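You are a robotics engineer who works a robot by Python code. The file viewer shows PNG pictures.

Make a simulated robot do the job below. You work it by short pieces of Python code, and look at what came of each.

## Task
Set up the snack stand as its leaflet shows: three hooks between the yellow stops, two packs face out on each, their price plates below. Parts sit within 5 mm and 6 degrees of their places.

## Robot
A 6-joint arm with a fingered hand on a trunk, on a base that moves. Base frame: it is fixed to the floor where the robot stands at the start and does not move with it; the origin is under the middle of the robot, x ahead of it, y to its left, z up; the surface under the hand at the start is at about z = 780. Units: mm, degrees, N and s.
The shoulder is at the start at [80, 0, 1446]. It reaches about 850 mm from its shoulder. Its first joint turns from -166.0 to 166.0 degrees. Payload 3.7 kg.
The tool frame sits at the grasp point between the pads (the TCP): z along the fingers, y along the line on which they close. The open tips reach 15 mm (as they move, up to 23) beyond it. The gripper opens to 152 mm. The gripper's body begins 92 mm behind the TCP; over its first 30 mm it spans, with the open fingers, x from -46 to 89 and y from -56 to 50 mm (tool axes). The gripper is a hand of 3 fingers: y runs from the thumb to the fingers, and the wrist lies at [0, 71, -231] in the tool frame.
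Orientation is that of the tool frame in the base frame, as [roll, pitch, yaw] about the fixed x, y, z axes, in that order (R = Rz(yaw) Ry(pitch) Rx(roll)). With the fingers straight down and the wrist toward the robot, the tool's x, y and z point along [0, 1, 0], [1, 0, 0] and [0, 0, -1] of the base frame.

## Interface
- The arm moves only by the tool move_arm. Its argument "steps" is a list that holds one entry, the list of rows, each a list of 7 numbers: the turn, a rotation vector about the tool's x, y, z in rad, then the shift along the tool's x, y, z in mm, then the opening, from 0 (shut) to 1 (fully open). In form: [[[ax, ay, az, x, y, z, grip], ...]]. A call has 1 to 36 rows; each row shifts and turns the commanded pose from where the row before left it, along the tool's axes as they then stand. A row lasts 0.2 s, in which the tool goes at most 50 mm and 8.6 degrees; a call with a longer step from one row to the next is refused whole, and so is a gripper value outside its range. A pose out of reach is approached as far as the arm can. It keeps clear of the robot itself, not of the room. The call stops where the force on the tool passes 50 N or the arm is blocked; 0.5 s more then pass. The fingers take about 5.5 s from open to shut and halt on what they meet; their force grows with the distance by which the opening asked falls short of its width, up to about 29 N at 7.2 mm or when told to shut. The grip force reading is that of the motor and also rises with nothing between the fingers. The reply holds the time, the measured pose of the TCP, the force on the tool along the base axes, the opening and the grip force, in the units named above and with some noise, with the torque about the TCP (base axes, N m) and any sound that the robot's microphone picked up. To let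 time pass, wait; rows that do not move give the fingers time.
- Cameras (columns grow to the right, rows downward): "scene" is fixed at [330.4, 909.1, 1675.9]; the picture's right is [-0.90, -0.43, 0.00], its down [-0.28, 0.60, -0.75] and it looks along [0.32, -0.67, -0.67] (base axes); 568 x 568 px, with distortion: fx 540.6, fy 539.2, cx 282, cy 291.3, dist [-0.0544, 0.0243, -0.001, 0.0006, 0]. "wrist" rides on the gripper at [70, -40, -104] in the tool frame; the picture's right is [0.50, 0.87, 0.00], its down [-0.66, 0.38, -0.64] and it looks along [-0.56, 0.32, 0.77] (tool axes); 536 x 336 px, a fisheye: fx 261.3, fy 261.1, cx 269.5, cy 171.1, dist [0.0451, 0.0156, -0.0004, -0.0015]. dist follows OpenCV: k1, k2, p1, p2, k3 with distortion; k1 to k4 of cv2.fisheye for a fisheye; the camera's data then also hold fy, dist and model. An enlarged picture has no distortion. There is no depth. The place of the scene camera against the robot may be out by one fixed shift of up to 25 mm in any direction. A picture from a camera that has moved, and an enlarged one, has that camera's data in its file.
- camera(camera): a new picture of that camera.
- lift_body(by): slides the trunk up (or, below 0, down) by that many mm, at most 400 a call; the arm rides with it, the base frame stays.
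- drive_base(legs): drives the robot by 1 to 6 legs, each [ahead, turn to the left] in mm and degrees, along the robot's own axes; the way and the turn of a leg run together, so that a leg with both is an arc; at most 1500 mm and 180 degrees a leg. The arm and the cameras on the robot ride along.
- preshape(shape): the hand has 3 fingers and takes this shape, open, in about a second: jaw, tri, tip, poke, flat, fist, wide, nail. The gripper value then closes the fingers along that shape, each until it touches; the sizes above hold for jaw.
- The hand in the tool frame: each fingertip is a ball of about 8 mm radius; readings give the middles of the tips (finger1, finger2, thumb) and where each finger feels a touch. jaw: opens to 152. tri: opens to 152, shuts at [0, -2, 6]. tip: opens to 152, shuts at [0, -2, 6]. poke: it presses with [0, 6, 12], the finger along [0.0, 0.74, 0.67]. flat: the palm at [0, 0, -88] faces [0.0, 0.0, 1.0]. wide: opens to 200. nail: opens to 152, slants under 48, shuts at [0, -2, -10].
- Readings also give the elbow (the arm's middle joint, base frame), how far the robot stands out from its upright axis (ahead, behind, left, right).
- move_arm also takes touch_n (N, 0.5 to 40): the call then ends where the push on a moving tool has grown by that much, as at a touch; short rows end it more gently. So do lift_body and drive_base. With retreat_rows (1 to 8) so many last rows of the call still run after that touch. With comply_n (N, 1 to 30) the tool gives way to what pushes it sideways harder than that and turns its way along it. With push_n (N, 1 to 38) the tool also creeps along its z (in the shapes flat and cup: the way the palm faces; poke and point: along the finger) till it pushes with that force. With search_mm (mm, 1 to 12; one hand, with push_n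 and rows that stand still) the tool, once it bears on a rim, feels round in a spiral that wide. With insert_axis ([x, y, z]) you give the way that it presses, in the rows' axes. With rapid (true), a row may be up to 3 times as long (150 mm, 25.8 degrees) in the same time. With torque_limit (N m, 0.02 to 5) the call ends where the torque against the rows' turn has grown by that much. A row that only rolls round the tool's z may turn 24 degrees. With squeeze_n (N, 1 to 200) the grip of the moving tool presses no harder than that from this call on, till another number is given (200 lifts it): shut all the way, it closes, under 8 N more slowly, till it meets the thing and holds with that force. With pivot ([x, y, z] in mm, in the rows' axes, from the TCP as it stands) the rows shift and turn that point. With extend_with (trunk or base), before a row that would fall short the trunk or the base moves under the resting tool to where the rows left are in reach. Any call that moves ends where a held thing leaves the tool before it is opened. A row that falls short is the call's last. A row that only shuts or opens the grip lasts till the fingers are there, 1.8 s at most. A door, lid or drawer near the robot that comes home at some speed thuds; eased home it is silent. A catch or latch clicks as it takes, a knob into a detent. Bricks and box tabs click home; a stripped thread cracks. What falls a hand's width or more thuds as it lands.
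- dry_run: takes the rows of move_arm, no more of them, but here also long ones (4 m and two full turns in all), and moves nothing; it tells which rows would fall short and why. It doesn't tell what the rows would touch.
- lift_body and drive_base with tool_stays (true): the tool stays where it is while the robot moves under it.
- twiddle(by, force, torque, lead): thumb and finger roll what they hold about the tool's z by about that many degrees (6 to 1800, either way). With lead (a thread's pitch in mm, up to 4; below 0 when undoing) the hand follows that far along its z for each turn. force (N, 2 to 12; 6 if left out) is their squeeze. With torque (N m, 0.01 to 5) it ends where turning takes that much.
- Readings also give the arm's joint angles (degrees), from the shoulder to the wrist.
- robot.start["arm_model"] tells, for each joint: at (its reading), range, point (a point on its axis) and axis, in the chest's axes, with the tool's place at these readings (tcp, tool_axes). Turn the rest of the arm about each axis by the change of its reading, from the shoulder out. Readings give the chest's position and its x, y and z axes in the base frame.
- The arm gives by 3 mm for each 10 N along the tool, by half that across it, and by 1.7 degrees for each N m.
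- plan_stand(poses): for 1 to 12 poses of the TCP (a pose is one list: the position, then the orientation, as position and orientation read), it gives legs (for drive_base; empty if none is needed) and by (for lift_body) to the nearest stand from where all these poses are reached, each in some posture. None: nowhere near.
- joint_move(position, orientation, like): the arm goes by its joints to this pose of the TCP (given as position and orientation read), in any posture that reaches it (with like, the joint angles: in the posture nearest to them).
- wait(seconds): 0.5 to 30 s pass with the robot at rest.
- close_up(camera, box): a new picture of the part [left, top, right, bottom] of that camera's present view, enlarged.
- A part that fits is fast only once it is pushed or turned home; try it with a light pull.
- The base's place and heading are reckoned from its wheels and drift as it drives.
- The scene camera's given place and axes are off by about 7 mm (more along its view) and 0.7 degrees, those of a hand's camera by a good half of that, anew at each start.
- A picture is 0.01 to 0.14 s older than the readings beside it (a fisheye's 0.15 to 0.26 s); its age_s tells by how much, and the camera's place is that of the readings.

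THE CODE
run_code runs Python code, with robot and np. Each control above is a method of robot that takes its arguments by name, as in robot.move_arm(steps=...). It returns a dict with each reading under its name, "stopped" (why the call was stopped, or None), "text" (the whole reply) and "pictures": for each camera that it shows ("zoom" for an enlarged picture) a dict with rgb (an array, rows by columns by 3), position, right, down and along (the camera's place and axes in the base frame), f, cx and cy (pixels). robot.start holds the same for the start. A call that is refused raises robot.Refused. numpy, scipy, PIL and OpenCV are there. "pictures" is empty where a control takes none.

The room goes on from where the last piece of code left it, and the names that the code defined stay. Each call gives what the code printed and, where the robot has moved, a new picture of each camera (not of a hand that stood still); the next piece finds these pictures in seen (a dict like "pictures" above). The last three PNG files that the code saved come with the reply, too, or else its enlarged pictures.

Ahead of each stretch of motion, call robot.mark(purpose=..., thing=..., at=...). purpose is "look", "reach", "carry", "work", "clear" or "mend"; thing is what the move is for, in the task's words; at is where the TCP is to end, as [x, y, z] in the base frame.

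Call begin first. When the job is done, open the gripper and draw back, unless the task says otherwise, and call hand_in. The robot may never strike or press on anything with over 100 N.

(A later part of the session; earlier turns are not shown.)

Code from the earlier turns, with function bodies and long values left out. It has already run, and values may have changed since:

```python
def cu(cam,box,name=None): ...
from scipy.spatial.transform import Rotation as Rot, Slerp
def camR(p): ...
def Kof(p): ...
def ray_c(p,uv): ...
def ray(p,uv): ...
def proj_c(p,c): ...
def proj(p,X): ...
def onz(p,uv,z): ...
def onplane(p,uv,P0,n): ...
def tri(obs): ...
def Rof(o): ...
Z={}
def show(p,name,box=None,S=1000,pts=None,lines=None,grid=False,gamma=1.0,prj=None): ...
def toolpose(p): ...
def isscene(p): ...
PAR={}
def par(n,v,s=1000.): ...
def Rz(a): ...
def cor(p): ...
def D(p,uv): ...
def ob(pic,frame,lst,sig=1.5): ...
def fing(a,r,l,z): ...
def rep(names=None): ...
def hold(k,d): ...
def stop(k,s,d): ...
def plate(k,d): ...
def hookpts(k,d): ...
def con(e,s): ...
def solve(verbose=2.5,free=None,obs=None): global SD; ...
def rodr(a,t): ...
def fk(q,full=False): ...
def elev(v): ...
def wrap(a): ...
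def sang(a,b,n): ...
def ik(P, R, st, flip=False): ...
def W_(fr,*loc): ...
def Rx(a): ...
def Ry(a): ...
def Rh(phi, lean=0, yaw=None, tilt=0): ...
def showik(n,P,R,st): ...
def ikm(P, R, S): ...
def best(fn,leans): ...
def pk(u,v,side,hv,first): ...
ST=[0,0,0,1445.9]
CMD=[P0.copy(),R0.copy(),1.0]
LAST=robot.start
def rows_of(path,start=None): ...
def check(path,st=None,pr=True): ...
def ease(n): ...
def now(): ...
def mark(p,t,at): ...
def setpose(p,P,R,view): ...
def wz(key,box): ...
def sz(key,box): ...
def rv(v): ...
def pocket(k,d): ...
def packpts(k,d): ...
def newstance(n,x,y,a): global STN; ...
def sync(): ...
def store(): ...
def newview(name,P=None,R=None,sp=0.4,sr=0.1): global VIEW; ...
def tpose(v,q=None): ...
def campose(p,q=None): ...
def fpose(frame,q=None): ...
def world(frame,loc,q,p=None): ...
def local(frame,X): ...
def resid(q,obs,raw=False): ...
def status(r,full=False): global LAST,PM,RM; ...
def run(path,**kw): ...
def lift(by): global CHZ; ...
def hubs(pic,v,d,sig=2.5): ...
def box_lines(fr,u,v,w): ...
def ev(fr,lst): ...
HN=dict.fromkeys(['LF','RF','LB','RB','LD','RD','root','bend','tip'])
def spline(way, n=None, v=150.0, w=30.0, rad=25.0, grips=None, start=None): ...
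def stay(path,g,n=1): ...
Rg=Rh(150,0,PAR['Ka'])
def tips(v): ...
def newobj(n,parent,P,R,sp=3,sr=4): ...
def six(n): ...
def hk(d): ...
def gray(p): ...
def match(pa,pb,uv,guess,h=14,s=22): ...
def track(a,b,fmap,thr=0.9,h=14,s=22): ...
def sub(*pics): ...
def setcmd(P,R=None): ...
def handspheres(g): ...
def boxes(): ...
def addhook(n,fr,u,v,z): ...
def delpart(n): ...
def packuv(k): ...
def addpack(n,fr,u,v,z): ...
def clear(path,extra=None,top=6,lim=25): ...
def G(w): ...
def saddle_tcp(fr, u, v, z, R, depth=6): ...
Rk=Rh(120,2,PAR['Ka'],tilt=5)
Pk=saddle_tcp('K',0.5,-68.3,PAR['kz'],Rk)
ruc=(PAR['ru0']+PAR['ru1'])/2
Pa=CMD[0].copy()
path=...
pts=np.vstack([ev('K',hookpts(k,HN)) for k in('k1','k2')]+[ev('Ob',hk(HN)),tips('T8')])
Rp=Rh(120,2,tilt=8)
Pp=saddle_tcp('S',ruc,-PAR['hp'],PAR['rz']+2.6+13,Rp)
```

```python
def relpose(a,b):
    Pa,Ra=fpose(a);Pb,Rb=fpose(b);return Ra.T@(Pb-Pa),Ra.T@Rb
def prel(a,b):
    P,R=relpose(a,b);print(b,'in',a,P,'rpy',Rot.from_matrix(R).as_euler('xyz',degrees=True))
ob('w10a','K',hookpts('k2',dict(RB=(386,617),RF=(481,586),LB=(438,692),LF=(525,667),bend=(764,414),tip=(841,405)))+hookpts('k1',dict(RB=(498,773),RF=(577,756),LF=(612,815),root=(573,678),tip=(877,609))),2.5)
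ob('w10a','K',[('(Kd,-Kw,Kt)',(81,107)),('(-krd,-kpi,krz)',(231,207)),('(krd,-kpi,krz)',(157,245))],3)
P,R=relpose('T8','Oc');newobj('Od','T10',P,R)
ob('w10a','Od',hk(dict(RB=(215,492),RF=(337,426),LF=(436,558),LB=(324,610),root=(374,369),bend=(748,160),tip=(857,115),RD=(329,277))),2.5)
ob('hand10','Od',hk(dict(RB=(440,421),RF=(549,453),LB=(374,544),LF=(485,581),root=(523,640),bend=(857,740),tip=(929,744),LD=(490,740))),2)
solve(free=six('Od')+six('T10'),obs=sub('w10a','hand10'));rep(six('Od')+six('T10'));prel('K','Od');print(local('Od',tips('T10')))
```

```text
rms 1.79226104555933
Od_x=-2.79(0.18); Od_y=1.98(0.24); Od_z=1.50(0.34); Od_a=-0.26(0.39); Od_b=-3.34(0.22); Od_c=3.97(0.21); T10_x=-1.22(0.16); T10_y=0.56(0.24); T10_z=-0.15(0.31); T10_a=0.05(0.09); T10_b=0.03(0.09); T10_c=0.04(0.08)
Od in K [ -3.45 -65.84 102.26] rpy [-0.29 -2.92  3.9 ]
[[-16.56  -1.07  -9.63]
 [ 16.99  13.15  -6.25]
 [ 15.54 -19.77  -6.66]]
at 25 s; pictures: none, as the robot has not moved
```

```python
r=robot.wait(seconds=1.0);status(r)
show(wz('w10c',[190,35,440,275]),'a.png',gamma=0.8)
print([(match(Z['w10a'],Z['w10c'],u,u,h=12)[0]-u) for u in np.array([(337,426),(436,558),(324,610),(857,115),(329,277)])])
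```

```text
time_s: 25.9 | position: [708.1, 401.0, 879.9] | orientation: [-179.2, 5.4, -145.4] | force: [-1.6, -0.6, -1.0] | mean force: [-1.67, -0.01, -1.15] | wrist_torque: [-0.04, 0.07, -0.02] | grip_width: 24.7 | grasp_force: 10.5 | fingertips: [[20.8, 11.5, 7.2], [-14.9, 9.7, 3.7], [-0.1, -17.9, 4.7]] | touch: [[16.0, 9.7, 7.3], [-8.5, 11.3, 4.2], [2.1, -12.4, 5.4]] | joint angles: [-40.2, 49.4, 0.0, 43.5, -41.0, -98.1, -76.8] | trunk travel left (down, up): [-687.0, 153.0]
  cmd [707.21 400.47 880.87] fk err [ 0.93  2.05 -0.31] [ 0.03 -0.12 -0.02] read err [ 0.89  0.53 -0.97] [ 0.02 -0.07 -0.39]
[array([2.35, 2.23]), array([ 4.47, -0.38]), array([ 1.61, -2.25]), array([ 6.66, -9.84]), array([ 1.86, -3.42])]
at 26 s; pictures: scene, wrist, a.png
```

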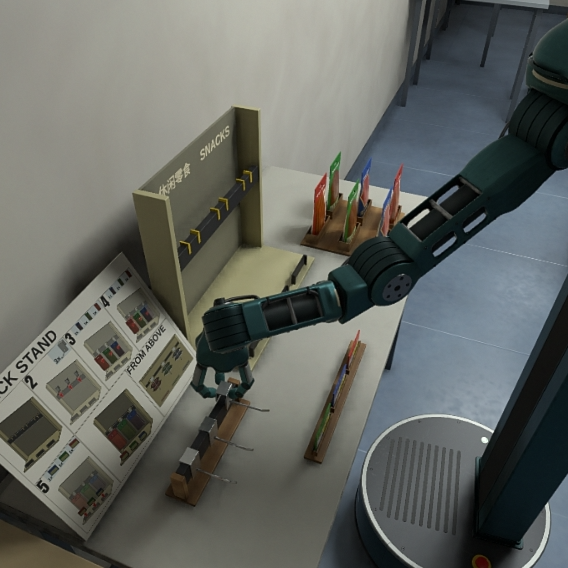

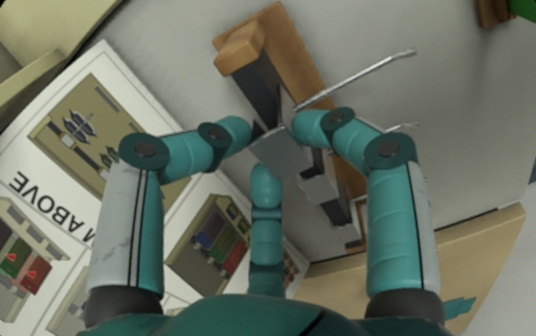

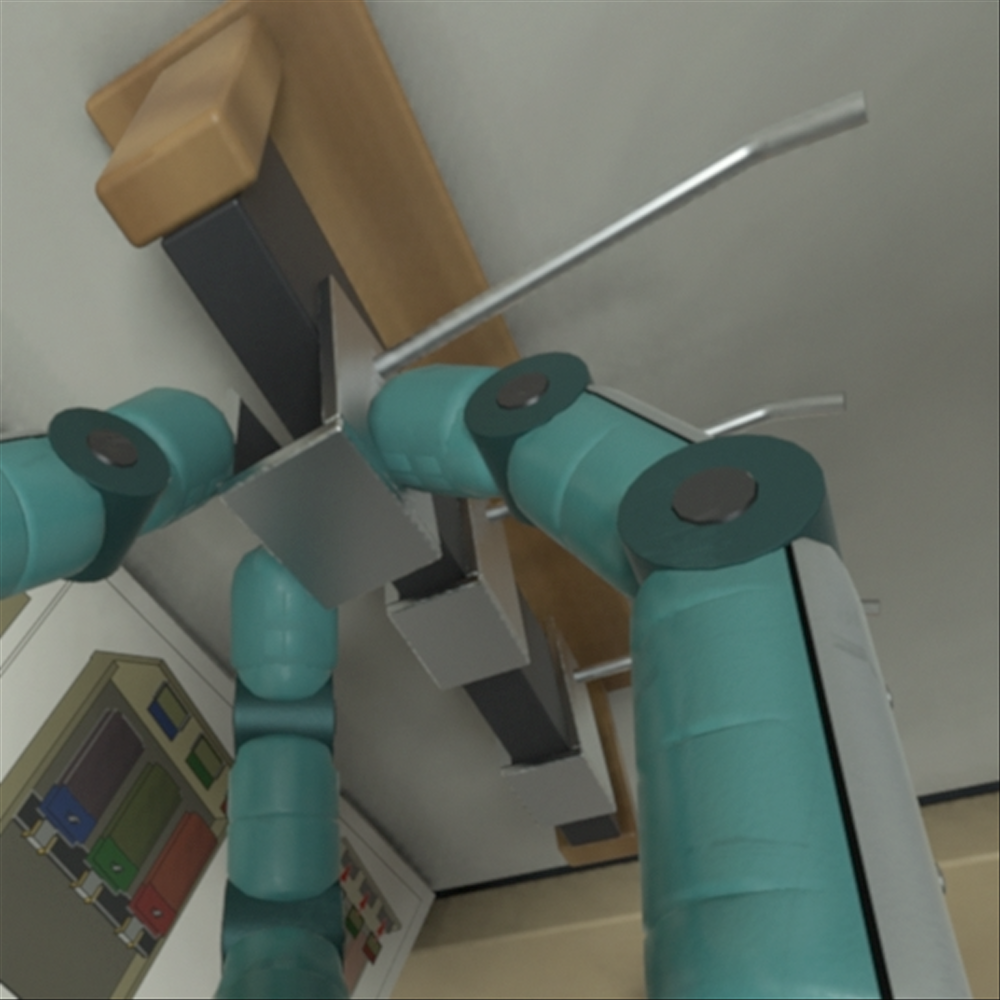

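```python
r=run(stay(spline([(CMD[0]+[-4,0,5],CMD[1])],n=3),0,3))
newview('T11',sp=1.5)
show(wz('w11a',[190,35,440,275]),'a.png',gamma=0.8);show(cor(sz('hand11',[180,340,275,435])),'b.png',gamma=0.6)
```

```text
rows 6 margin 14.5 qend [ -40.   48.   48.  -41. -101.  -79.] maxdq 1.4 maxstep 3.1 mm 0.0 deg
time_s: 27.6 | position: [704.3, 401.3, 885.8] | orientation: [-179.2, 5.4, -145.4] | force: [-2.1, -0.2, -1.4] | mean force: [-1.36, -0.17, -0.72] | wrist_torque: [0.0, 0.04, -0.03] | grip_width: 24.5 | grasp_force: 10.3 | fingertips: [[17.7, 9.4, 5.3], [-17.0, 10.4, 5.1], [0.3, -13.6, 4.0]] | touch: [[11.9, 9.2, 6.3], [-12.3, 11.7, 4.1], [-1.4, -8.8, -0.6]] | joint angles: [-40.6, 48.4, 0.0, 46.5, -41.2, -99.9, -77.9] | trunk travel left (down, up): [-687.0, 153.0]
  cmd [703.21 400.47 885.87] fk err [ 0.04  2.08 -1.  ] [-0.02 -0.08  0.01] read err [ 1.09  0.83 -0.07] [ 0.02 -0.07 -0.39]
at 28 s; pictures: scene, wrist, a.png, b.png
```

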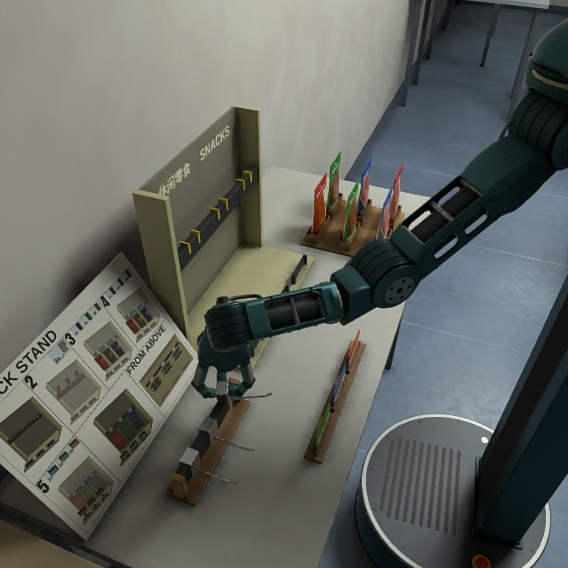

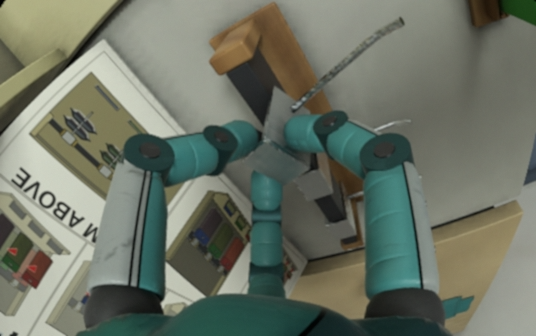

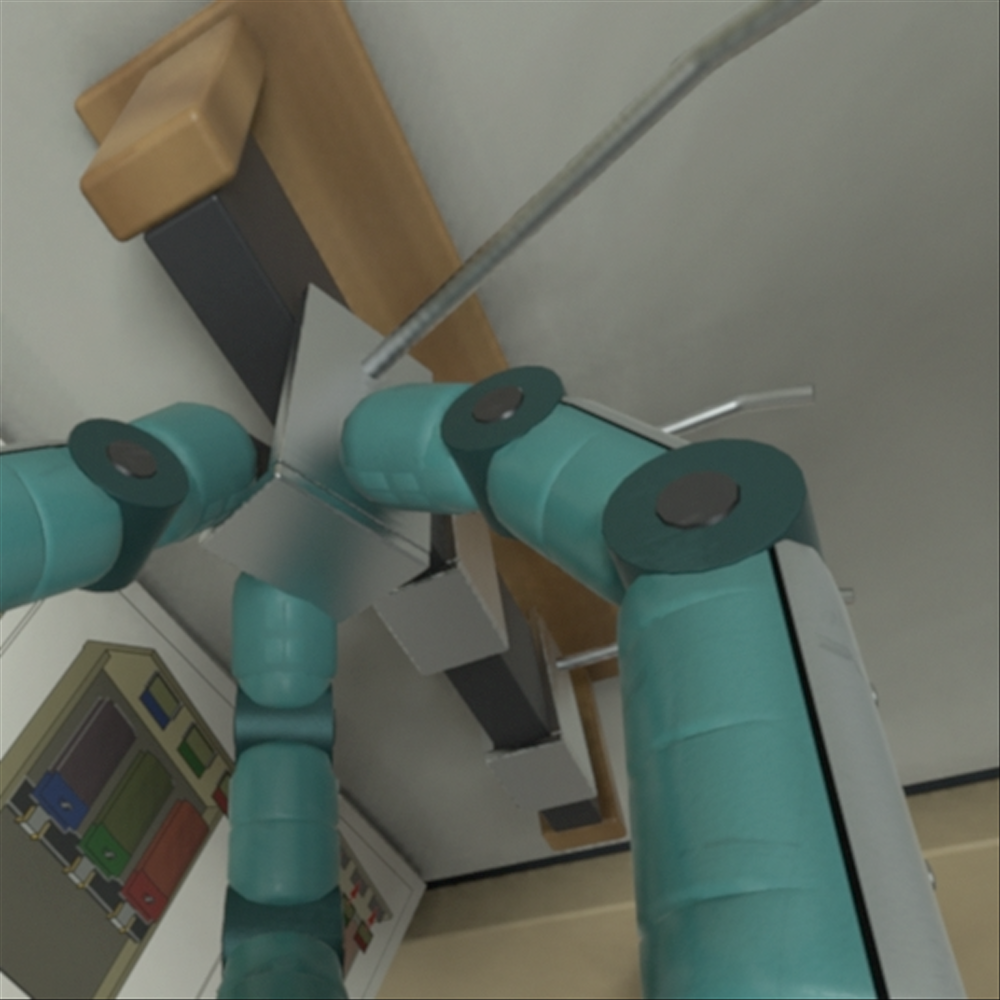

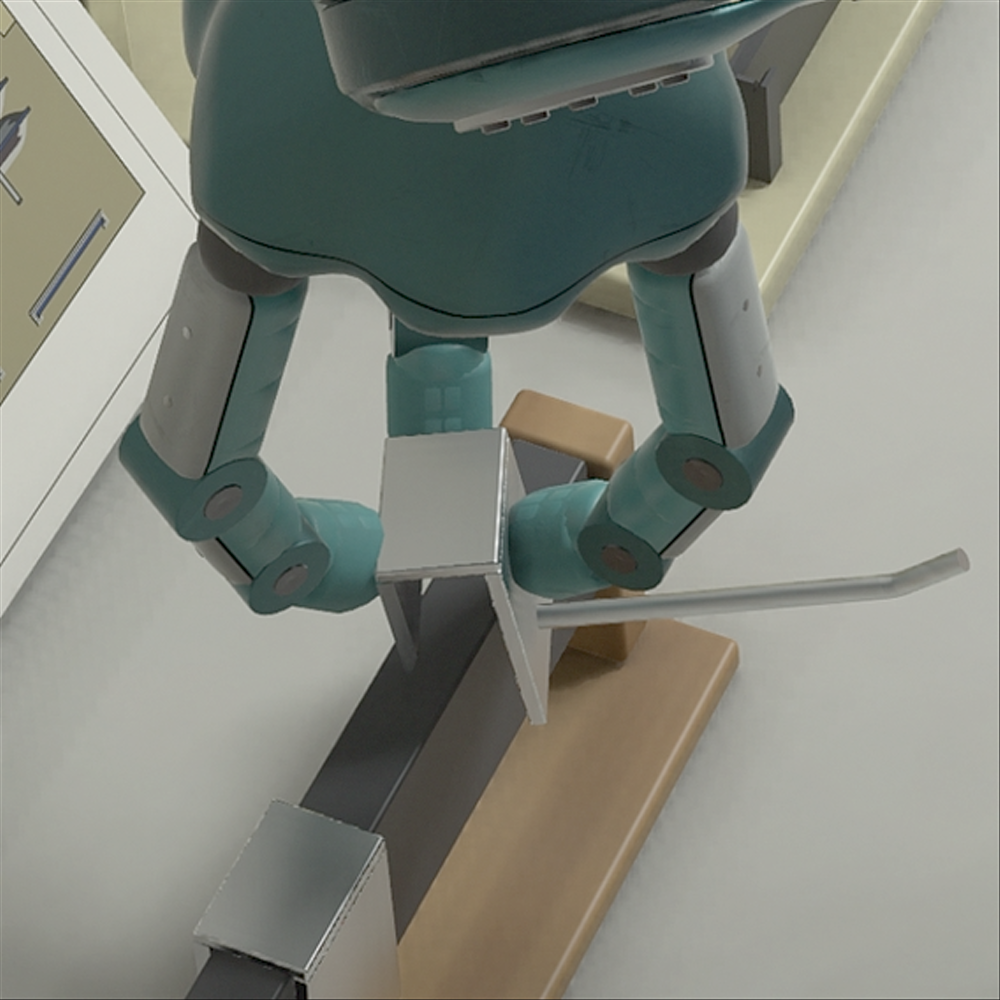

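```python
ob('w11a','K',hookpts('k2',dict(RF=(455,566),LB=(423,674),LF=(506,649),bend=(738,403),tip=(812,393)))+hookpts('k1',dict(RB=(483,757),RF=(559,738),LF=(597,797),root=(557,665))),2.5)
ob('w11a','K',[('(Kd,-Kw,Kt)',(72,102)),('(-krd,-kpi,krz)',(213,198)),('(krd,-kpi,krz)',(142,235))],3)
P,R=relpose('T10','Od');newobj('Oe','T11',P,R,10,30)
ob('w11a','Oe',hk(dict(RB=(197,543),RF=(278,476),LF=(427,570),LB=(338,624),root=(369,369),bend=(697,60),RD=(309,283))),2.5)
ob('hand11','Oe',hk(dict(RB=(385,438),RF=(502,428),LB=(377,572),LF=(498,563),root=(541,617),bend=(888,587),tip=(963,560),LD=(546,722))),2)
solve(free=six('Oe')+six('T11'),obs=sub('w11a','hand11'));rep(six('Oe')+six('T11'));prel('K','Oe');print(local('Oe',tips('T11')))
print('touch',local('Oe',[W_('T11',*t) for t in LAST['touch']]) if not isinstance(LAST['touch'],str) else LAST['touch'])
def hookcorners(o,fr):
    for n,c in dict(FLbot=(-8,14.9,-47),FRbot=(-8,-14.9,-47),BLbot=(10.8,14.9,-27),BRbot=(10.8,-14.9,-27),top=(0,0,0),com=(-7,0,-21)).items(): print(n,local(fr,W_(o,*c)))
hookcorners('Oe','K');print('TCP',local('K',tpose('T11')[0]),local('Oe',tpose('T11')[0]))
p=cor(Z['hand11']);P,R=fpose('Oe');print(local('Oe',onplane(p,D(p,(409,671)),W_('Oe',0,14.9,0),R[:,1])))
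p=cor(Z['hand10']);P,R=fpose('Od');print(local('Od',onplane(p,D(p,(375,647)),W_('Od',0,14.9,0),R[:,1])))
```

```text
rms 1.9481518196658865
Oe_x=5.52(0.18); Oe_y=3.70(0.24); Oe_z=-0.28(0.35); Oe_a=-1.56(0.42); Oe_b=9.78(0.26); Oe_c=18.99(0.23); T11_x=-1.14(0.17); T11_y=1.37(0.25); T11_z=0.54(0.33); T11_a=0.06(0.09); T11_b=-0.03(0.09); T11_c=-0.01(0.08)
Oe in K [ -2.02 -60.63 107.93] rpy [-1.18  7.14 22.7 ]
[[-17.64   0.94 -10.51]
 [ 15.78   6.23  -2.75]
 [  1.79 -19.75  -5.26]]
touch [[-11.79   1.48 -10.22]
 [ 10.85   6.92  -2.81]
 [  1.84 -14.86  -0.43]]
FLbot [-20.14 -53.12  61.99]
FRbot [ -8.57 -80.57  62.6 ]
BLbot [ -0.8  -44.58  79.5 ]
BRbot [ 10.77 -72.03  80.11]
top [ -2.02 -60.63 107.93]
com [-10.67 -64.72  87.97]
TCP [ -0.17 -66.71 106.73] [-0.49 -6.29 -1.4 ]
[[ 10.74  14.9  -28.86]]
[[ 11.84  14.9  -29.93]]
at 28 s; pictures: none, as the robot has not moved
```

```python
wz('w11b',[190,35,440,275])
print([(match(Z['w11a'],Z['w11b'],u,u,h=12)[0]-u) for u in np.array([(278,476),(427,570),(697,60),(309,283),(130,460)])])
def tcp_for(obj,view,Pw,Rw):
    P,R=relpose(view,obj); Rt=Rw@R.T; return Pw-Rt@P,Rt
for yaw,pit,roll in[(-2,1,0),(-2,1,3),(-2,0,2)]:
    for up in(34,18,2):
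        P,R=tcp_for('Oe','T11',W_('K',0,-63,PAR['kz']+up),Rz(PAR['Ka']+yaw)@Ry(pit)@Rx(roll));showik(f'{pit},{roll},{up}',P,R,ST)
for ch in (1326,1400,1479):
  for phi in (90,150):
    for v in(-1,0,1):
        R=Rh(phi,0,tilt=10);showik(f'{ch} {phi}',W_('S',158,v*129.6,300),R,ST[:3]+[ch])
```

```text
[array([-0.02, -0.04]), array([0.02, 0.  ]), array([-0.01, -0.02]), array([-0.01,  0.03]), array([-0.02, -0.02])]
  1,0,34   [702. 399. 885.] [ -41.   51.   40.  -38. -109.  -52.] 592 margin 6
  1,0,18   [702. 399. 869.] [ -41.   53.   34.  -38. -105.  -48.] 598 margin 9
  1,0,2    [702. 399. 853.] [ -41.   55.   25.  -37. -100.  -45.] 604 margin 14
  1,3,34   [702. 399. 884.] [ -40.   48.   46.  -37. -110.  -53.] 583 margin 5
  1,3,18   [702. 399. 868.] [ -40.   49.   42.  -36. -107.  -51.] 589 margin 8
  1,3,2    [702. 399. 852.] [ -40.   50.   37.  -35. -103.  -48.] 595 margin 12
  0,2,34   [702. 399. 884.] [ -41.   49.   46.  -38. -110.  -52.] 584 margin 5
  0,2,18   [702. 399. 868.] [ -41.   49.   41.  -37. -107.  -50.] 590 margin 8
  0,2,2    [702. 399. 852.] [ -41.   50.   36.  -37. -103.  -47.] 596 margin 12
  1326 90  [ 899.  -46. 1080.] [  11.   61.   62.  -40. -104. -109.] 554 margin 10
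  1326 90  [ 888.   83. 1080.] [  -2.   62.   61.  -45. -112. -100.] 556 margin 3
  1326 90  [ 877.  212. 1080.] [ -15.   69.   43.  -45. -112.  -84.] 587 margin 2
  1326 150 [ 899.  -46. 1080.] [  16.   51.   83.  -11.  -86. -163.] 500 margin 9
  1326 150 [ 888.   83. 1080.] [   1.   50.   86.  -22.  -91. -153.] 493 margin 18
  1326 150 [ 877.  212. 1080.] [ -14.   54.   77.  -32.  -91. -141.] 519 margin 24
  1400 90  [ 899.  -46. 1080.] [  11.   55.   58.  -39.  -97. -103.] 562 margin 18
  1400 90  [ 888.   83. 1080.] [  -2.   56.   58.  -43. -105.  -93.] 564 margin 10
  1400 90  [ 877.  212. 1080.] [ -15.   65.   37.  -42. -105.  -76.] 594 margin 10
  1400 150 [ 899.  -46. 1080.] [  16.   44.   80.  -11.  -76. -161.] 510 margin 11
  1400 150 [ 888.   83. 1080.] [   1.   43.   82.  -22.  -81. -149.] 503 margin 22
  1400 150 [ 877.  212. 1080.] [ -14.   47.   73.  -32.  -82. -136.] 529 margin 32
  1479 90  [ 899.  -46. 1080.] [ 11.  52.  48. -39. -86. -94.] 580 margin 28
  1479 90  [ 888.   83. 1080.] [ -2.  52.  47. -41. -94. -84.] 582 margin 20
  1479 90  [ 877.  212. 1080.] None 612 
  1479 150 [ 899.  -46. 1080.] [  16.   39.   72.  -12.  -63. -158.] 532 margin 13
  1479 150 [ 888.   83. 1080.] [   1.   38.   74.  -23.  -69. -144.] 525 margin 27
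  1479 150 [ 877.  212. 1080.] [ -14.   43.   64.  -34.  -71. -129.] 550 margin 43
at 28 s; pictures: 122_zoom.png
```

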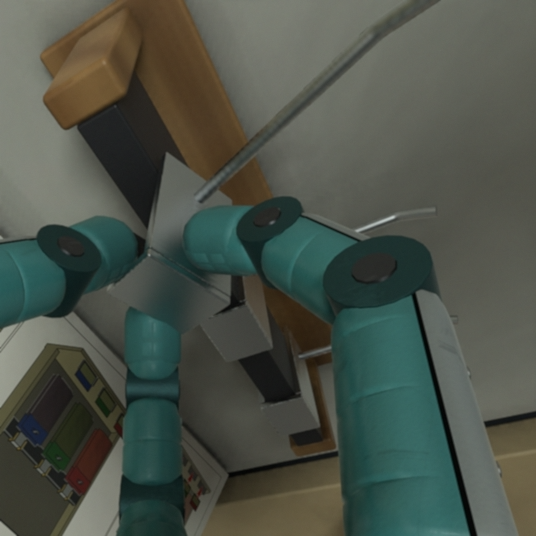

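```python
P,R=tcp_for('Oe','T11',W_('K',0.0,-62,PAR['kz']+30),Rz(PAR['Ka']-1)@Ry(0.5)@Rx(1))
off=tpose('T11')[0]-CMD[0]
mark('mend','first hook',P)
r=run(spline([(P-off,R)],n=5))
newview('T12',sp=1.5)
show(wz('w12a',[170,0,420,270]),'a.png',gamma=0.8);show(cor(sz('hand12',[180,340,275,435])),'b.png',gamma=0.6)
```

```text
rows 5 margin 6.8 qend [ -41.   50.   42.  -38. -108.  -52.] maxdq 7.8 maxstep 1.8 mm 7.4 deg
time_s: 29.1 | position: [702.5, 398.0, 877.6] | orientation: [179.4, 12.2, -169.5] | force: [-0.8, -0.5, -0.2] | wrist_torque: [-0.03, 0.03, -0.02] | grip_width: 23.2 | grasp_force: 9.2 | fingertips: [[17.7, 9.4, 5.3], [-17.0, 10.4, 5.1], [0.1, -13.9, 5.1]] | touch: [[11.7, 9.0, 5.7], [-11.8, 10.8, 4.0], [-2.1, -9.1, -0.2]] | joint angles: [-41.1, 50.2, 0.0, 40.9, -38.2, -107.5, -51.8] | trunk travel left (down, up): [-687.0, 153.0]
  cmd [702.9  398.89 879.86] fk err [ 0.34  0.72 -1.15] [-0.02  0.06 -0.07] read err [-0.4  -0.89 -2.26] [-0.    0.05 -0.41]
at 29 s; pictures: scene, wrist, a.png, b.png
```

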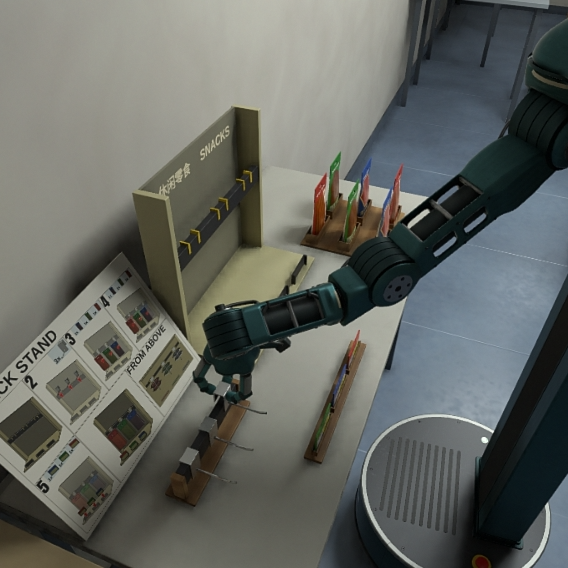

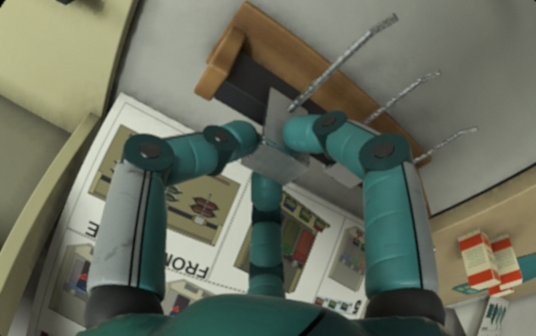

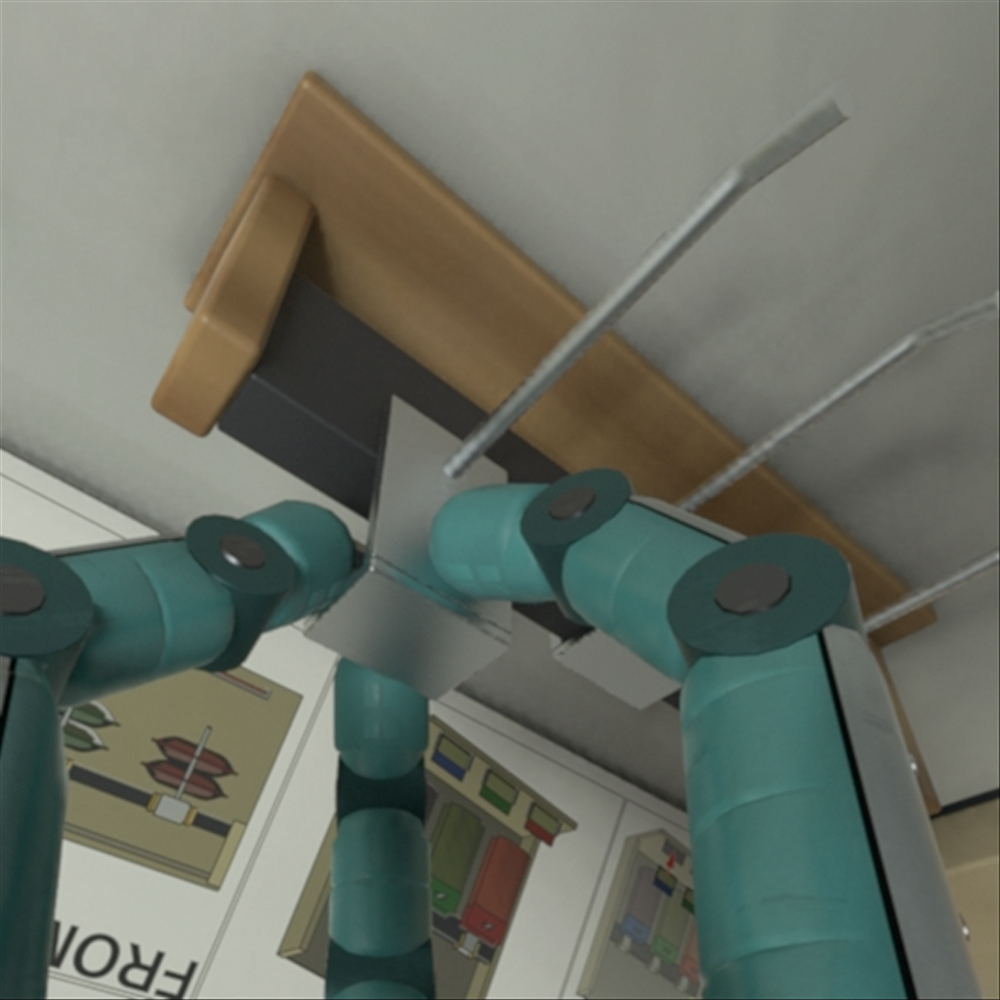

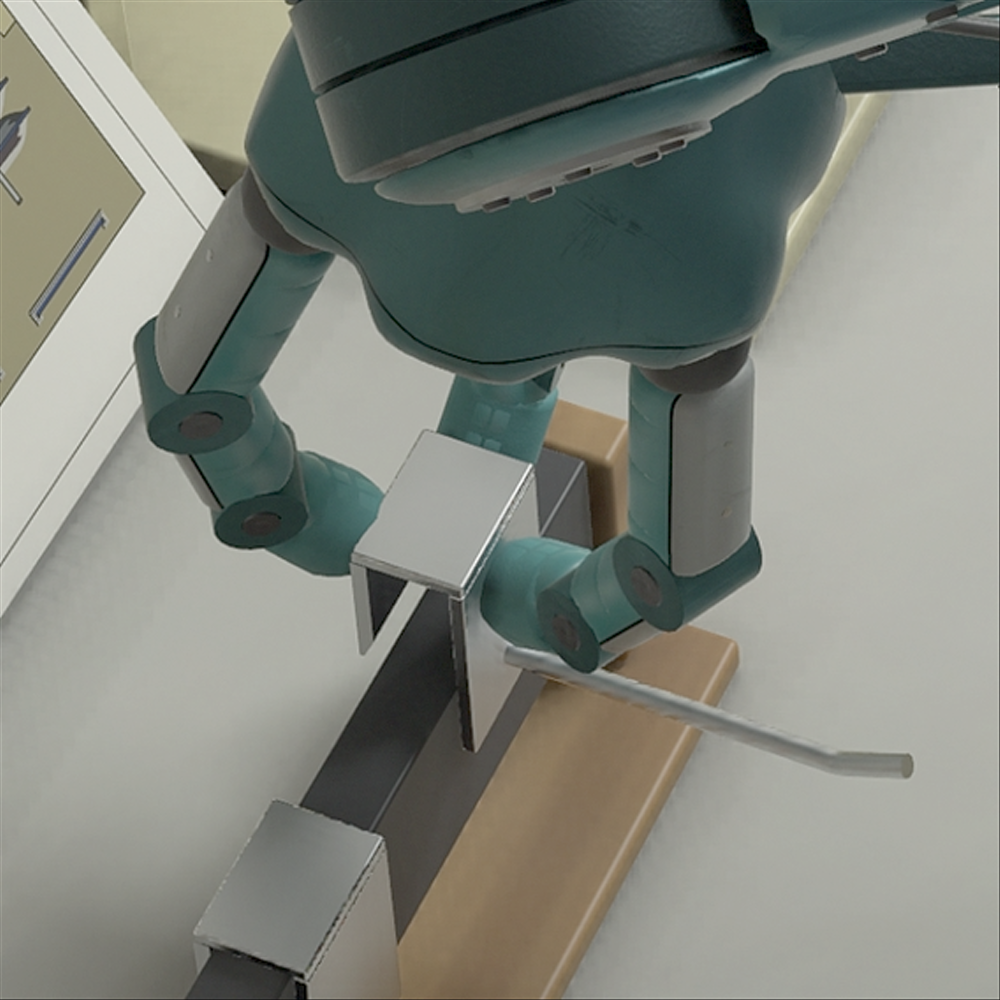

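```python
wz('w12b',[190,35,440,275])
print([(match(Z['w11a'],Z['w12b'],u,u,h=10)[0]-u) for u in np.array([(278,476),(427,570),(697,60),(309,283),(130,460),(498,403)])])
ob('w12a','K',hookpts('k2',dict(RB=(553,655),LB=(641,710),bend=(916,338))),2.5)
ob('w12a','K',[('(Kd,-Kw,Kt)',(181,303)),('(-krd,-kpi,krz)',(253,376)),('(krd,-kpi,krz)',(216,425)),('(-Kd,-Kw,0)',(311,67)),('(-Kd,Kw,Kt)',(937,624))],3)
P,R=relpose('T11','Oe');newobj('Of','T12',P,R,5,10)
ob('w12a','Of',hk(dict(RB=(304,632),RF=(370,566),LF=(508,647),LB=(433,701),root=(450,470),bend=(740,176),tip=(839,109),RD=(392,395))),2.5)
ob('hand12','Of',hk(dict(RB=(425,429),RF=(535,465),LB=(352,555),LF=(463,593),root=(510,656),bend=(837,763),tip=(907,767),LD=(474,752))),2)
solve(free=six('Of')+six('T12'),obs=sub('w12a','hand12'));rep(six('Of')+six('T12'));prel('K','Of');print(local('Of',tips('T12')));hookcorners('Of','K')
```

```text
[array([-3.7 ,  2.33]), array([  0.52, -38.78]), array([ -3.95, -26.22]), array([-12.87,   2.61]), array([-2.83, -2.08]), array([-6.75,  3.03])]
rms 2.414039460303903
   w12a (kf-pgl2,0,pgz2-kz) [839. 109.] [ 2.15 -7.74]
Of_x=0.23(0.23); Of_y=0.09(0.22); Of_z=-0.22(0.33); Of_a=-1.28(0.41); Of_b=-1.00(0.27); Of_c=1.30(0.23); T12_x=-1.98(0.22); T12_y=0.01(0.24); T12_z=-0.08(0.37); T12_a=0.02(0.09); T12_b=-0.03(0.09); T12_c=0.06(0.09)
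Of in K [ -0.73 -63.19 101.39] rpy [-0.26 -0.55  0.35]
[[-18.03   1.49  -9.96]
 [ 15.63   5.85  -2.67]
 [  1.46 -19.98  -6.54]]
FLbot [ -8.37 -48.55  54.25]
FRbot [ -8.19 -78.35  54.38]
BLbot [ 10.24 -48.35  74.43]
BRbot [ 10.42 -78.15  74.56]
top [ -0.73 -63.19 101.39]
com [ -7.53 -63.33  80.33]
at 29 s; pictures: 127_zoom.png
```

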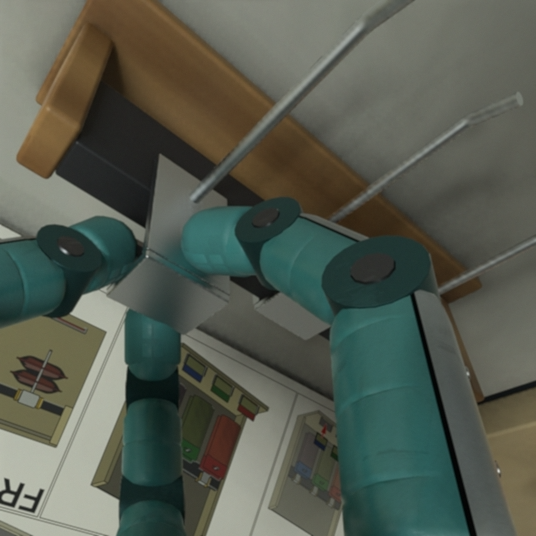

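```python
r=robot.wait(seconds=3.0);status(r)
show(wz('w12c',[170,0,420,270]),'a.png',gamma=0.8);show(cor(sz('hand12c',[180,340,275,435])),'b.png',gamma=0.6)
P,R=relpose('T12','Of');newobj('Og','T12',P,R,5,10)
track('w12a','w12c',dict(Of='Og'),thr=0.8,h=10);track('hand12','hand12c',dict(Of='Og'),thr=0.8,h=10)
solve(free=six('Og'),obs=sub('w12c','hand12c'));rep(six('Og'));prel('K','Og');print(local('Og',tips('T12')))
```

```text
time_s: 32.1 | position: [702.1, 398.3, 877.3] | orientation: [179.3, 12.5, -169.4] | force: [-0.8, 0.3, -0.1] | mean force: [-0.7, 0.12, -0.89] | wrist_torque: [0.01, 0.02, -0.01] | grip_width: 24.3 | grasp_force: 9.7 | fingertips: [[17.7, 9.4, 5.3], [-15.9, 10.1, 5.7], [-0.2, -13.7, 2.6]] | touch: [[11.1, 8.8, 6.4], [-12.2, 10.4, 3.9], [-1.3, -9.9, -1.3]] | joint angles: [-41.2, 49.7, 0.0, 41.8, -38.3, -107.6, -51.9] | trunk travel left (down, up): [-687.0, 153.0]
  cmd [702.9  398.89 879.86] fk err [-0.35  0.92 -1.72] [ 0.14 -0.16  0.04] read err [-0.8  -0.59 -2.56] [ 0.15 -0.23 -0.29]
tracked 8 of 8 w12a w12c
tracked 7 of 8 hand12 hand12c
rms 2.581555701656067
   w12c (kb,kw,0) [432.91 699.95] [ 6.12 -1.79]
   w12c (kf-pgl2,0,pgz2-kz) [835.32 104.56] [ 1.66 -6.44]
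Og_x=-0.29(0.17); Og_y=0.87(0.17); Og_z=0.16(0.23); Og_a=-3.25(0.45); Og_b=-0.72(0.25); Og_c=-0.43(0.23)
Og in K [ -1.02 -62.32 101.55] rpy [-3.5  -1.28 -0.06]
[[-17.87   1.05  -9.85]
 [ 14.92   4.91  -3.57]
 [  1.61 -20.44  -5.38]]
at 32 s; pictures: scene, wrist, a.png, b.png
```

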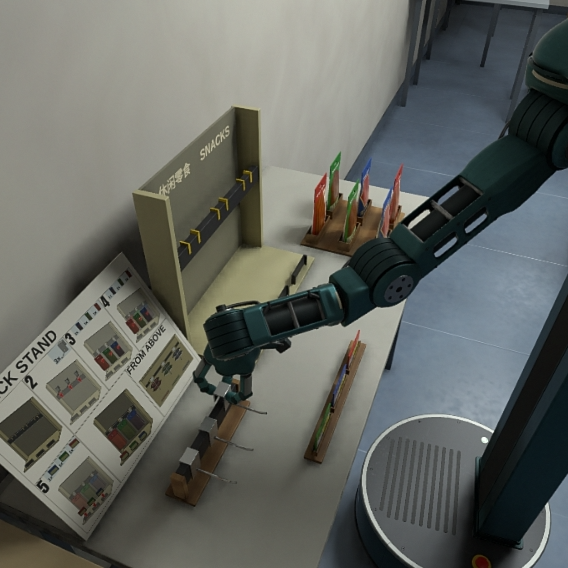

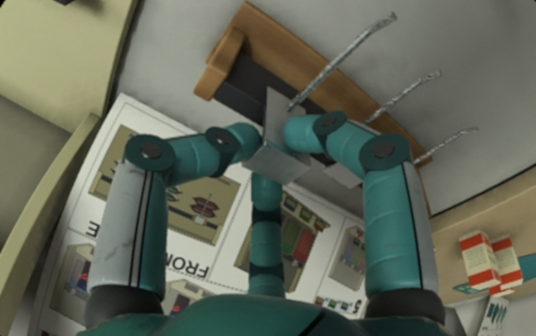

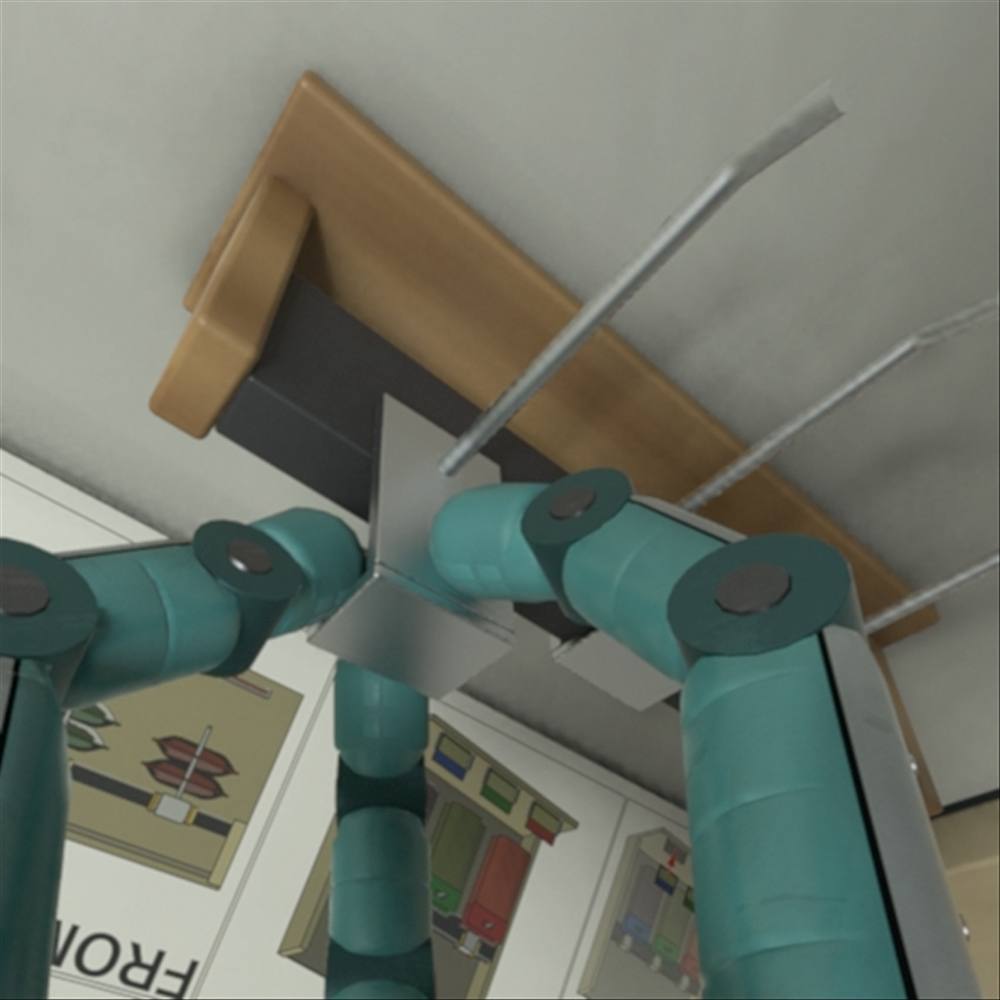

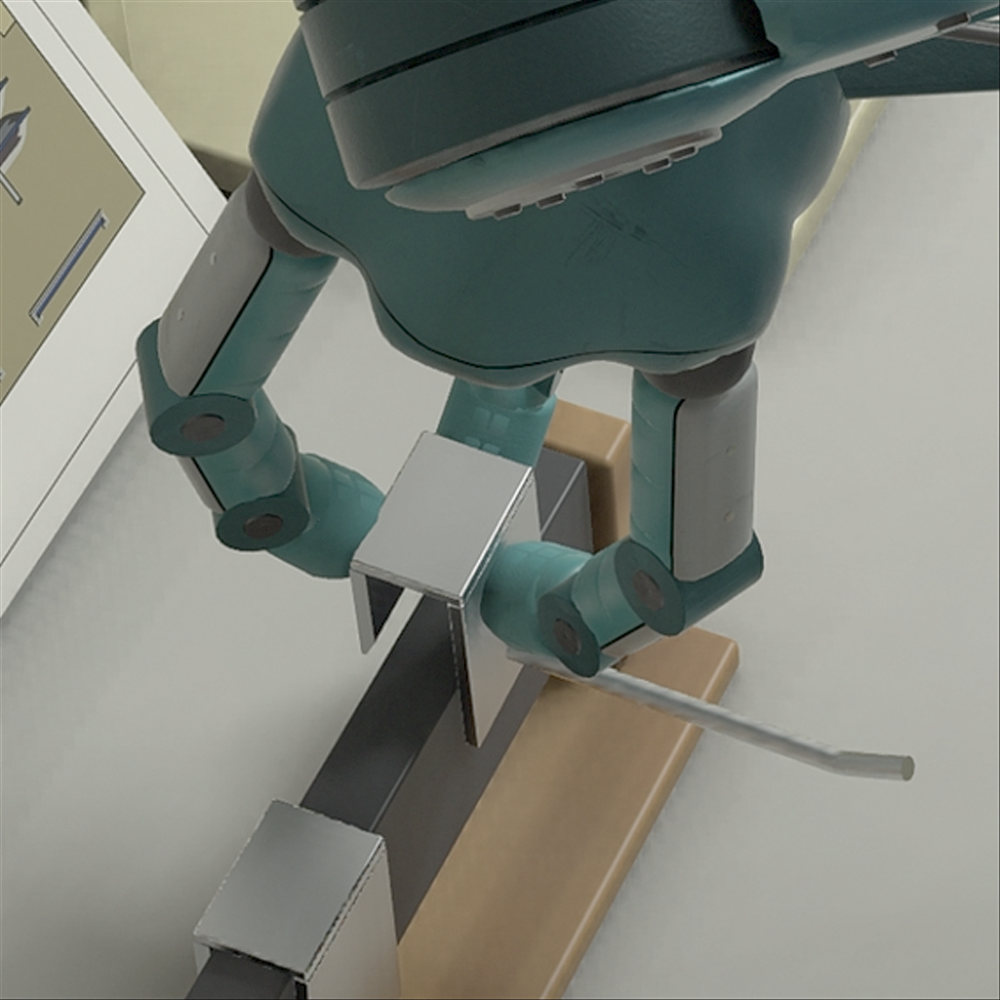

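```python
r=run(stay([],G(13),5))
show(wz('w12d',[170,0,420,270]),'a.png',gamma=0.8);show(cor(sz('hand12d',[180,340,275,435])),'b.png',gamma=0.6)
P,R=relpose('T12','Og');newobj('Oh','T12',P,R,5,10)
track('w12c','w12d',dict(Og='Oh'),thr=0.8,h=10);track('hand12c','hand12d',dict(Og='Oh'),thr=0.8,h=10)
solve(free=six('Oh'),obs=sub('w12d','hand12d'));rep(six('Oh'));prel('K','Oh');print(local('Oh',tips('T12')))
```

```text
rows 5 margin 6.8 qend [ -41.   50.   42.  -38. -108.  -52.] maxdq 0.0 maxstep 0.0 mm 0.0 deg
time_s: 33.6 | position: [702.2, 398.2, 877.4] | orientation: [179.4, 12.5, -169.4] | force: [-0.2, -0.5, 0.0] | mean force: [-0.81, -0.45, -0.66] | wrist_torque: [0.0, 0.06, -0.02] | grip_width: 23.8 | grasp_force: 9.9 | fingertips: [[17.7, 9.4, 5.3], [-15.9, 10.1, 5.7], [-0.1, -12.7, 3.9]] | touch: [[10.9, 9.4, 6.5], [-12.8, 10.8, 3.4], [-3.2, -9.4, 0.2]] | joint angles: [-41.2, 49.7, 0.0, 41.8, -38.4, -107.6, -51.9] | trunk travel left (down, up): [-687.0, 153.0]
  cmd [702.9  398.89 879.86] fk err [-0.05  0.67 -1.58] [ 0.07 -0.24  0.04] read err [-0.7  -0.69 -2.46] [ 0.05 -0.25 -0.31]
tracked 8 of 8 w12c w12d
tracked 7 of 7 hand12c hand12d
rms 2.5053576675113542
   w12d (kf-pgl2,0,pgz2-kz) [834.68 103.9 ] [ 2.26 -6.24]
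Oh_x=0.07(0.16); Oh_y=-0.23(0.16); Oh_z=-0.02(0.23); Oh_a=0.30(0.45); Oh_b=0.16(0.25); Oh_c=0.07(0.23)
Oh in K [ -0.96 -62.55 101.54] rpy [-3.2  -1.12  0.  ]
[[-17.91   1.24  -9.89]
 [ 14.87   5.1   -3.54]
 [  1.58 -19.14  -6.48]]
at 34 s; pictures: scene, wrist, a.png, b.png
```

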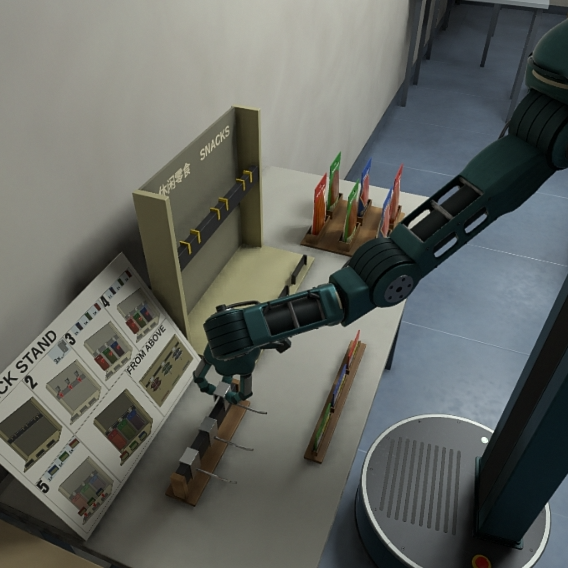

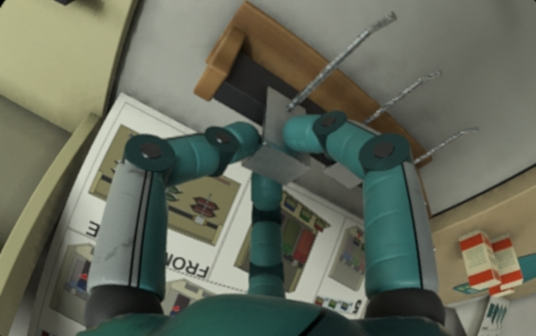

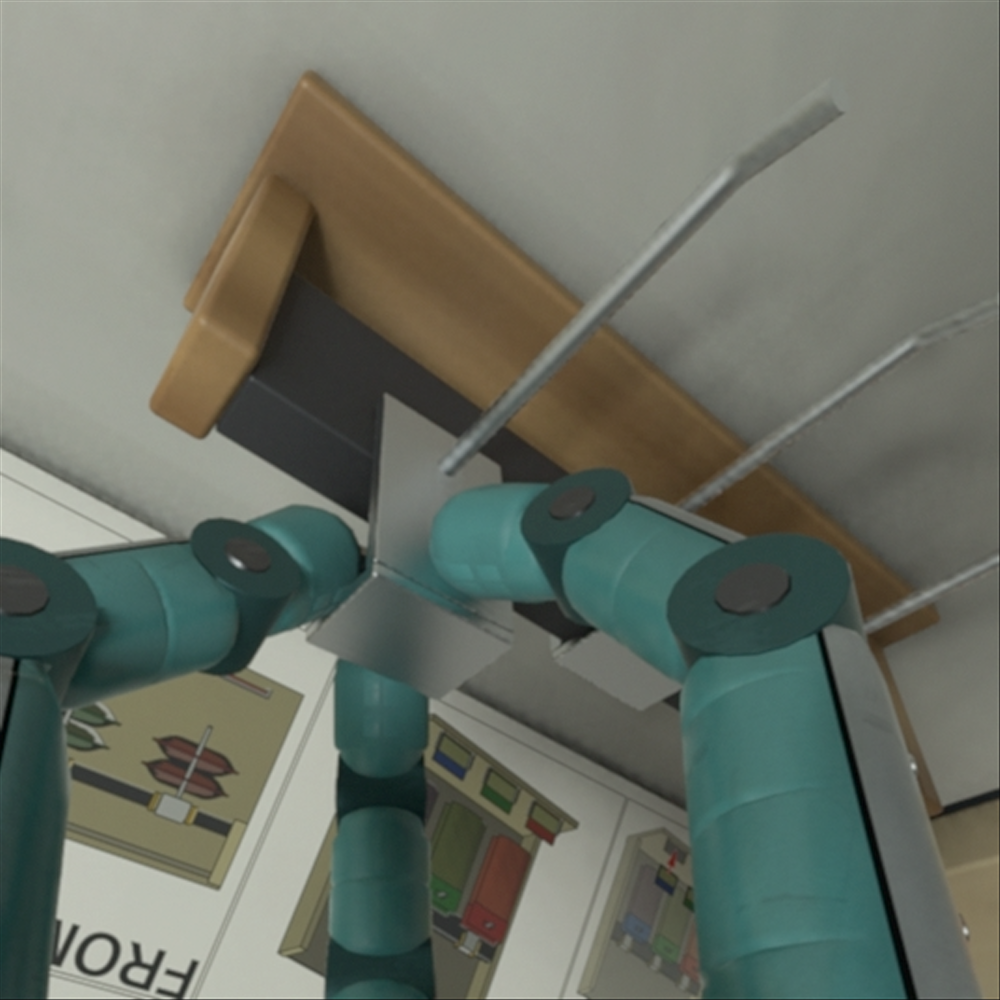

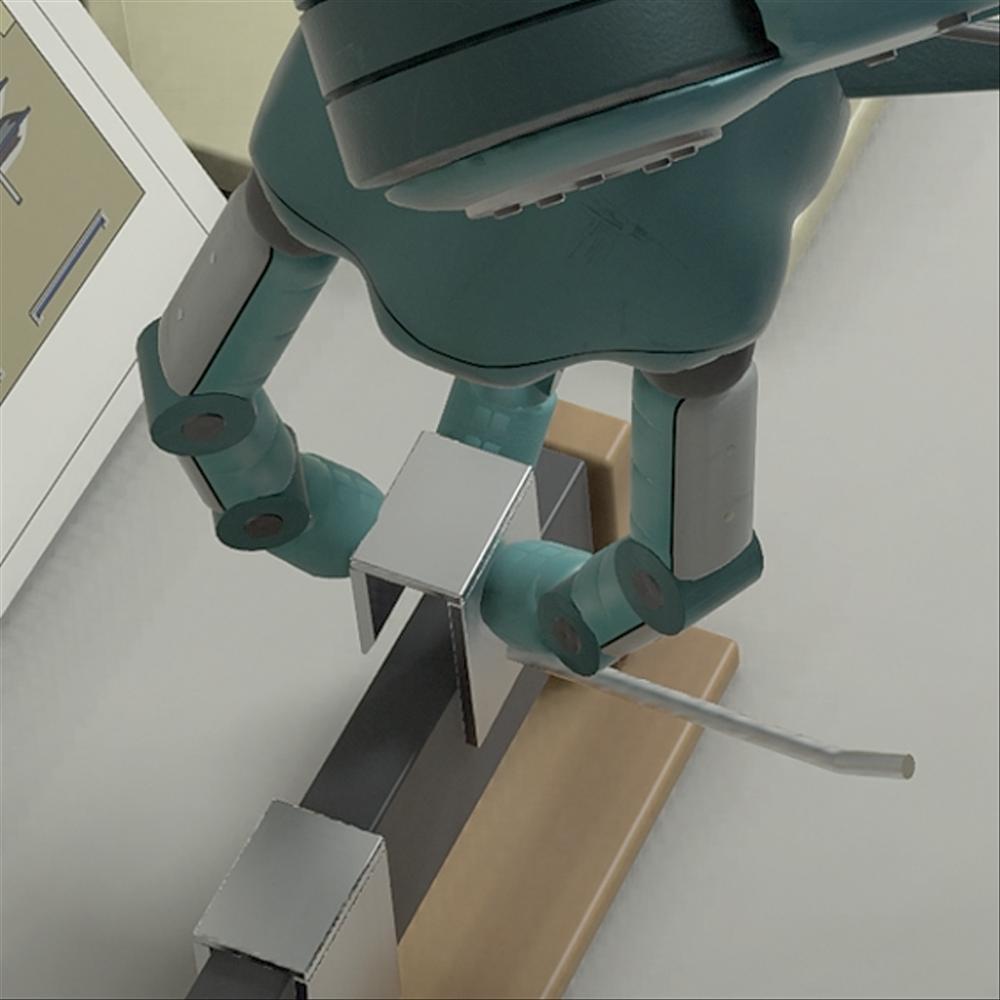

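```python
def hookspheres(view,o):
    P,R=relpose(view,o);L=[(u,v,z) for u,zs in((-9.3,(-1.3,-20,-33,-45.7)),(9.6,(-1.3,-15,-27.7))) for v in(-13.6,0,13.6) for z in zs]
    S=[[*(P+R@x),1.3] for x in L]+[[*(P+R@np.array([u,0,-36.9+max(0,-74.6-u)*.4])),2.1] for u in np.linspace(-12,-88,12)]
    return np.array(S)
def hookpose(v,up,du=0,pit=0,roll=0,yaw=0): return W_('S',ruc+du-0.2,v,PAR['rz']+2.6+up),Rz(PAR['Sa']+yaw)@Ry(pit)@Rx(roll)
hp=PAR['hp'];ruc=(PAR['ru0']+PAR['ru1'])/2
EX=hookspheres('T12','Oh')
for up in(30,22,18,14):
    P,R=tcp_for('Oh','T12',*hookpose(-hp,up,-0.5,-1));print(up,end='');clear([(P,R,G(20))],EX)
sv=[np.copy(c) for c in CMD];CMD[0]=CMD[0]+[0,0,110];st=ST[:3]+[ST[3]+110]
Pp,Rp=tcp_for('Oh','T12',*hookpose(-hp,42,-10,-1))
path=spline([(W_('S',45,150,285),Rh(96,0,tilt=15)),(W_('S',110,-hp,305),Rp),(Pp,Rp)],v=190,rad=[90,60])
check(path,st);clear(path,EX);print(np.array([ik(a,b,st)[0] for a,b,_ in path]).round()[::2])
CMD[:2]=sv[:2]
```

```text
30  clear: postR:-6.5(th1@0), rail:0.8(held@0), stopRr:3.6(held@0), stopRl:3.6(held@0), panel:5.5(f21@0)
22  clear: postR:-6.5(th1@0), stopRr:0.6(th0@0), rail:0.8(held@0), stopRl:3.6(held@0), panel:5.5(f21@0)
18  clear: postR:-6.5(th1@0), stopRr:-3.3(th0@0), rail:0.8(held@0), stopRl:3.6(held@0), panel:5.5(f21@0)
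14  clear: postR:-6.5(th1@0), stopRr:-6.5(th0@0), rail:-0.3(th0@0), stopRl:3.6(held@0), panel:5.5(f21@0)
rows 16 margin -1.3 qend [  14.   49.   65.  -32.  -92. -108.] maxdq 8.1 maxstep 48.3 mm 1.0 deg
  clear: postR:-4.6(th1@15), stopRl:8.6(held@15), stopRr:8.6(held@15), rail:10.3(held@15), panel:16.3(f21@15)
[[ -41.   49.   45.  -39. -109.  -54.]
 [ -37.   43.   59.  -42. -113.  -62.]
 [ -31.   38.   75.  -47. -116.  -75.]
 [ -21.   35.   87.  -49. -115.  -89.]
 [  -9.   34.   92.  -45. -111.  -99.]
 [   3.   36.   89.  -39. -106. -107.]
 [  12.   41.   81.  -33.  -99. -111.]
 [  14.   48.   67.  -32.  -93. -109.]]
at 34 s; pictures: none, as the robot has not moved
```

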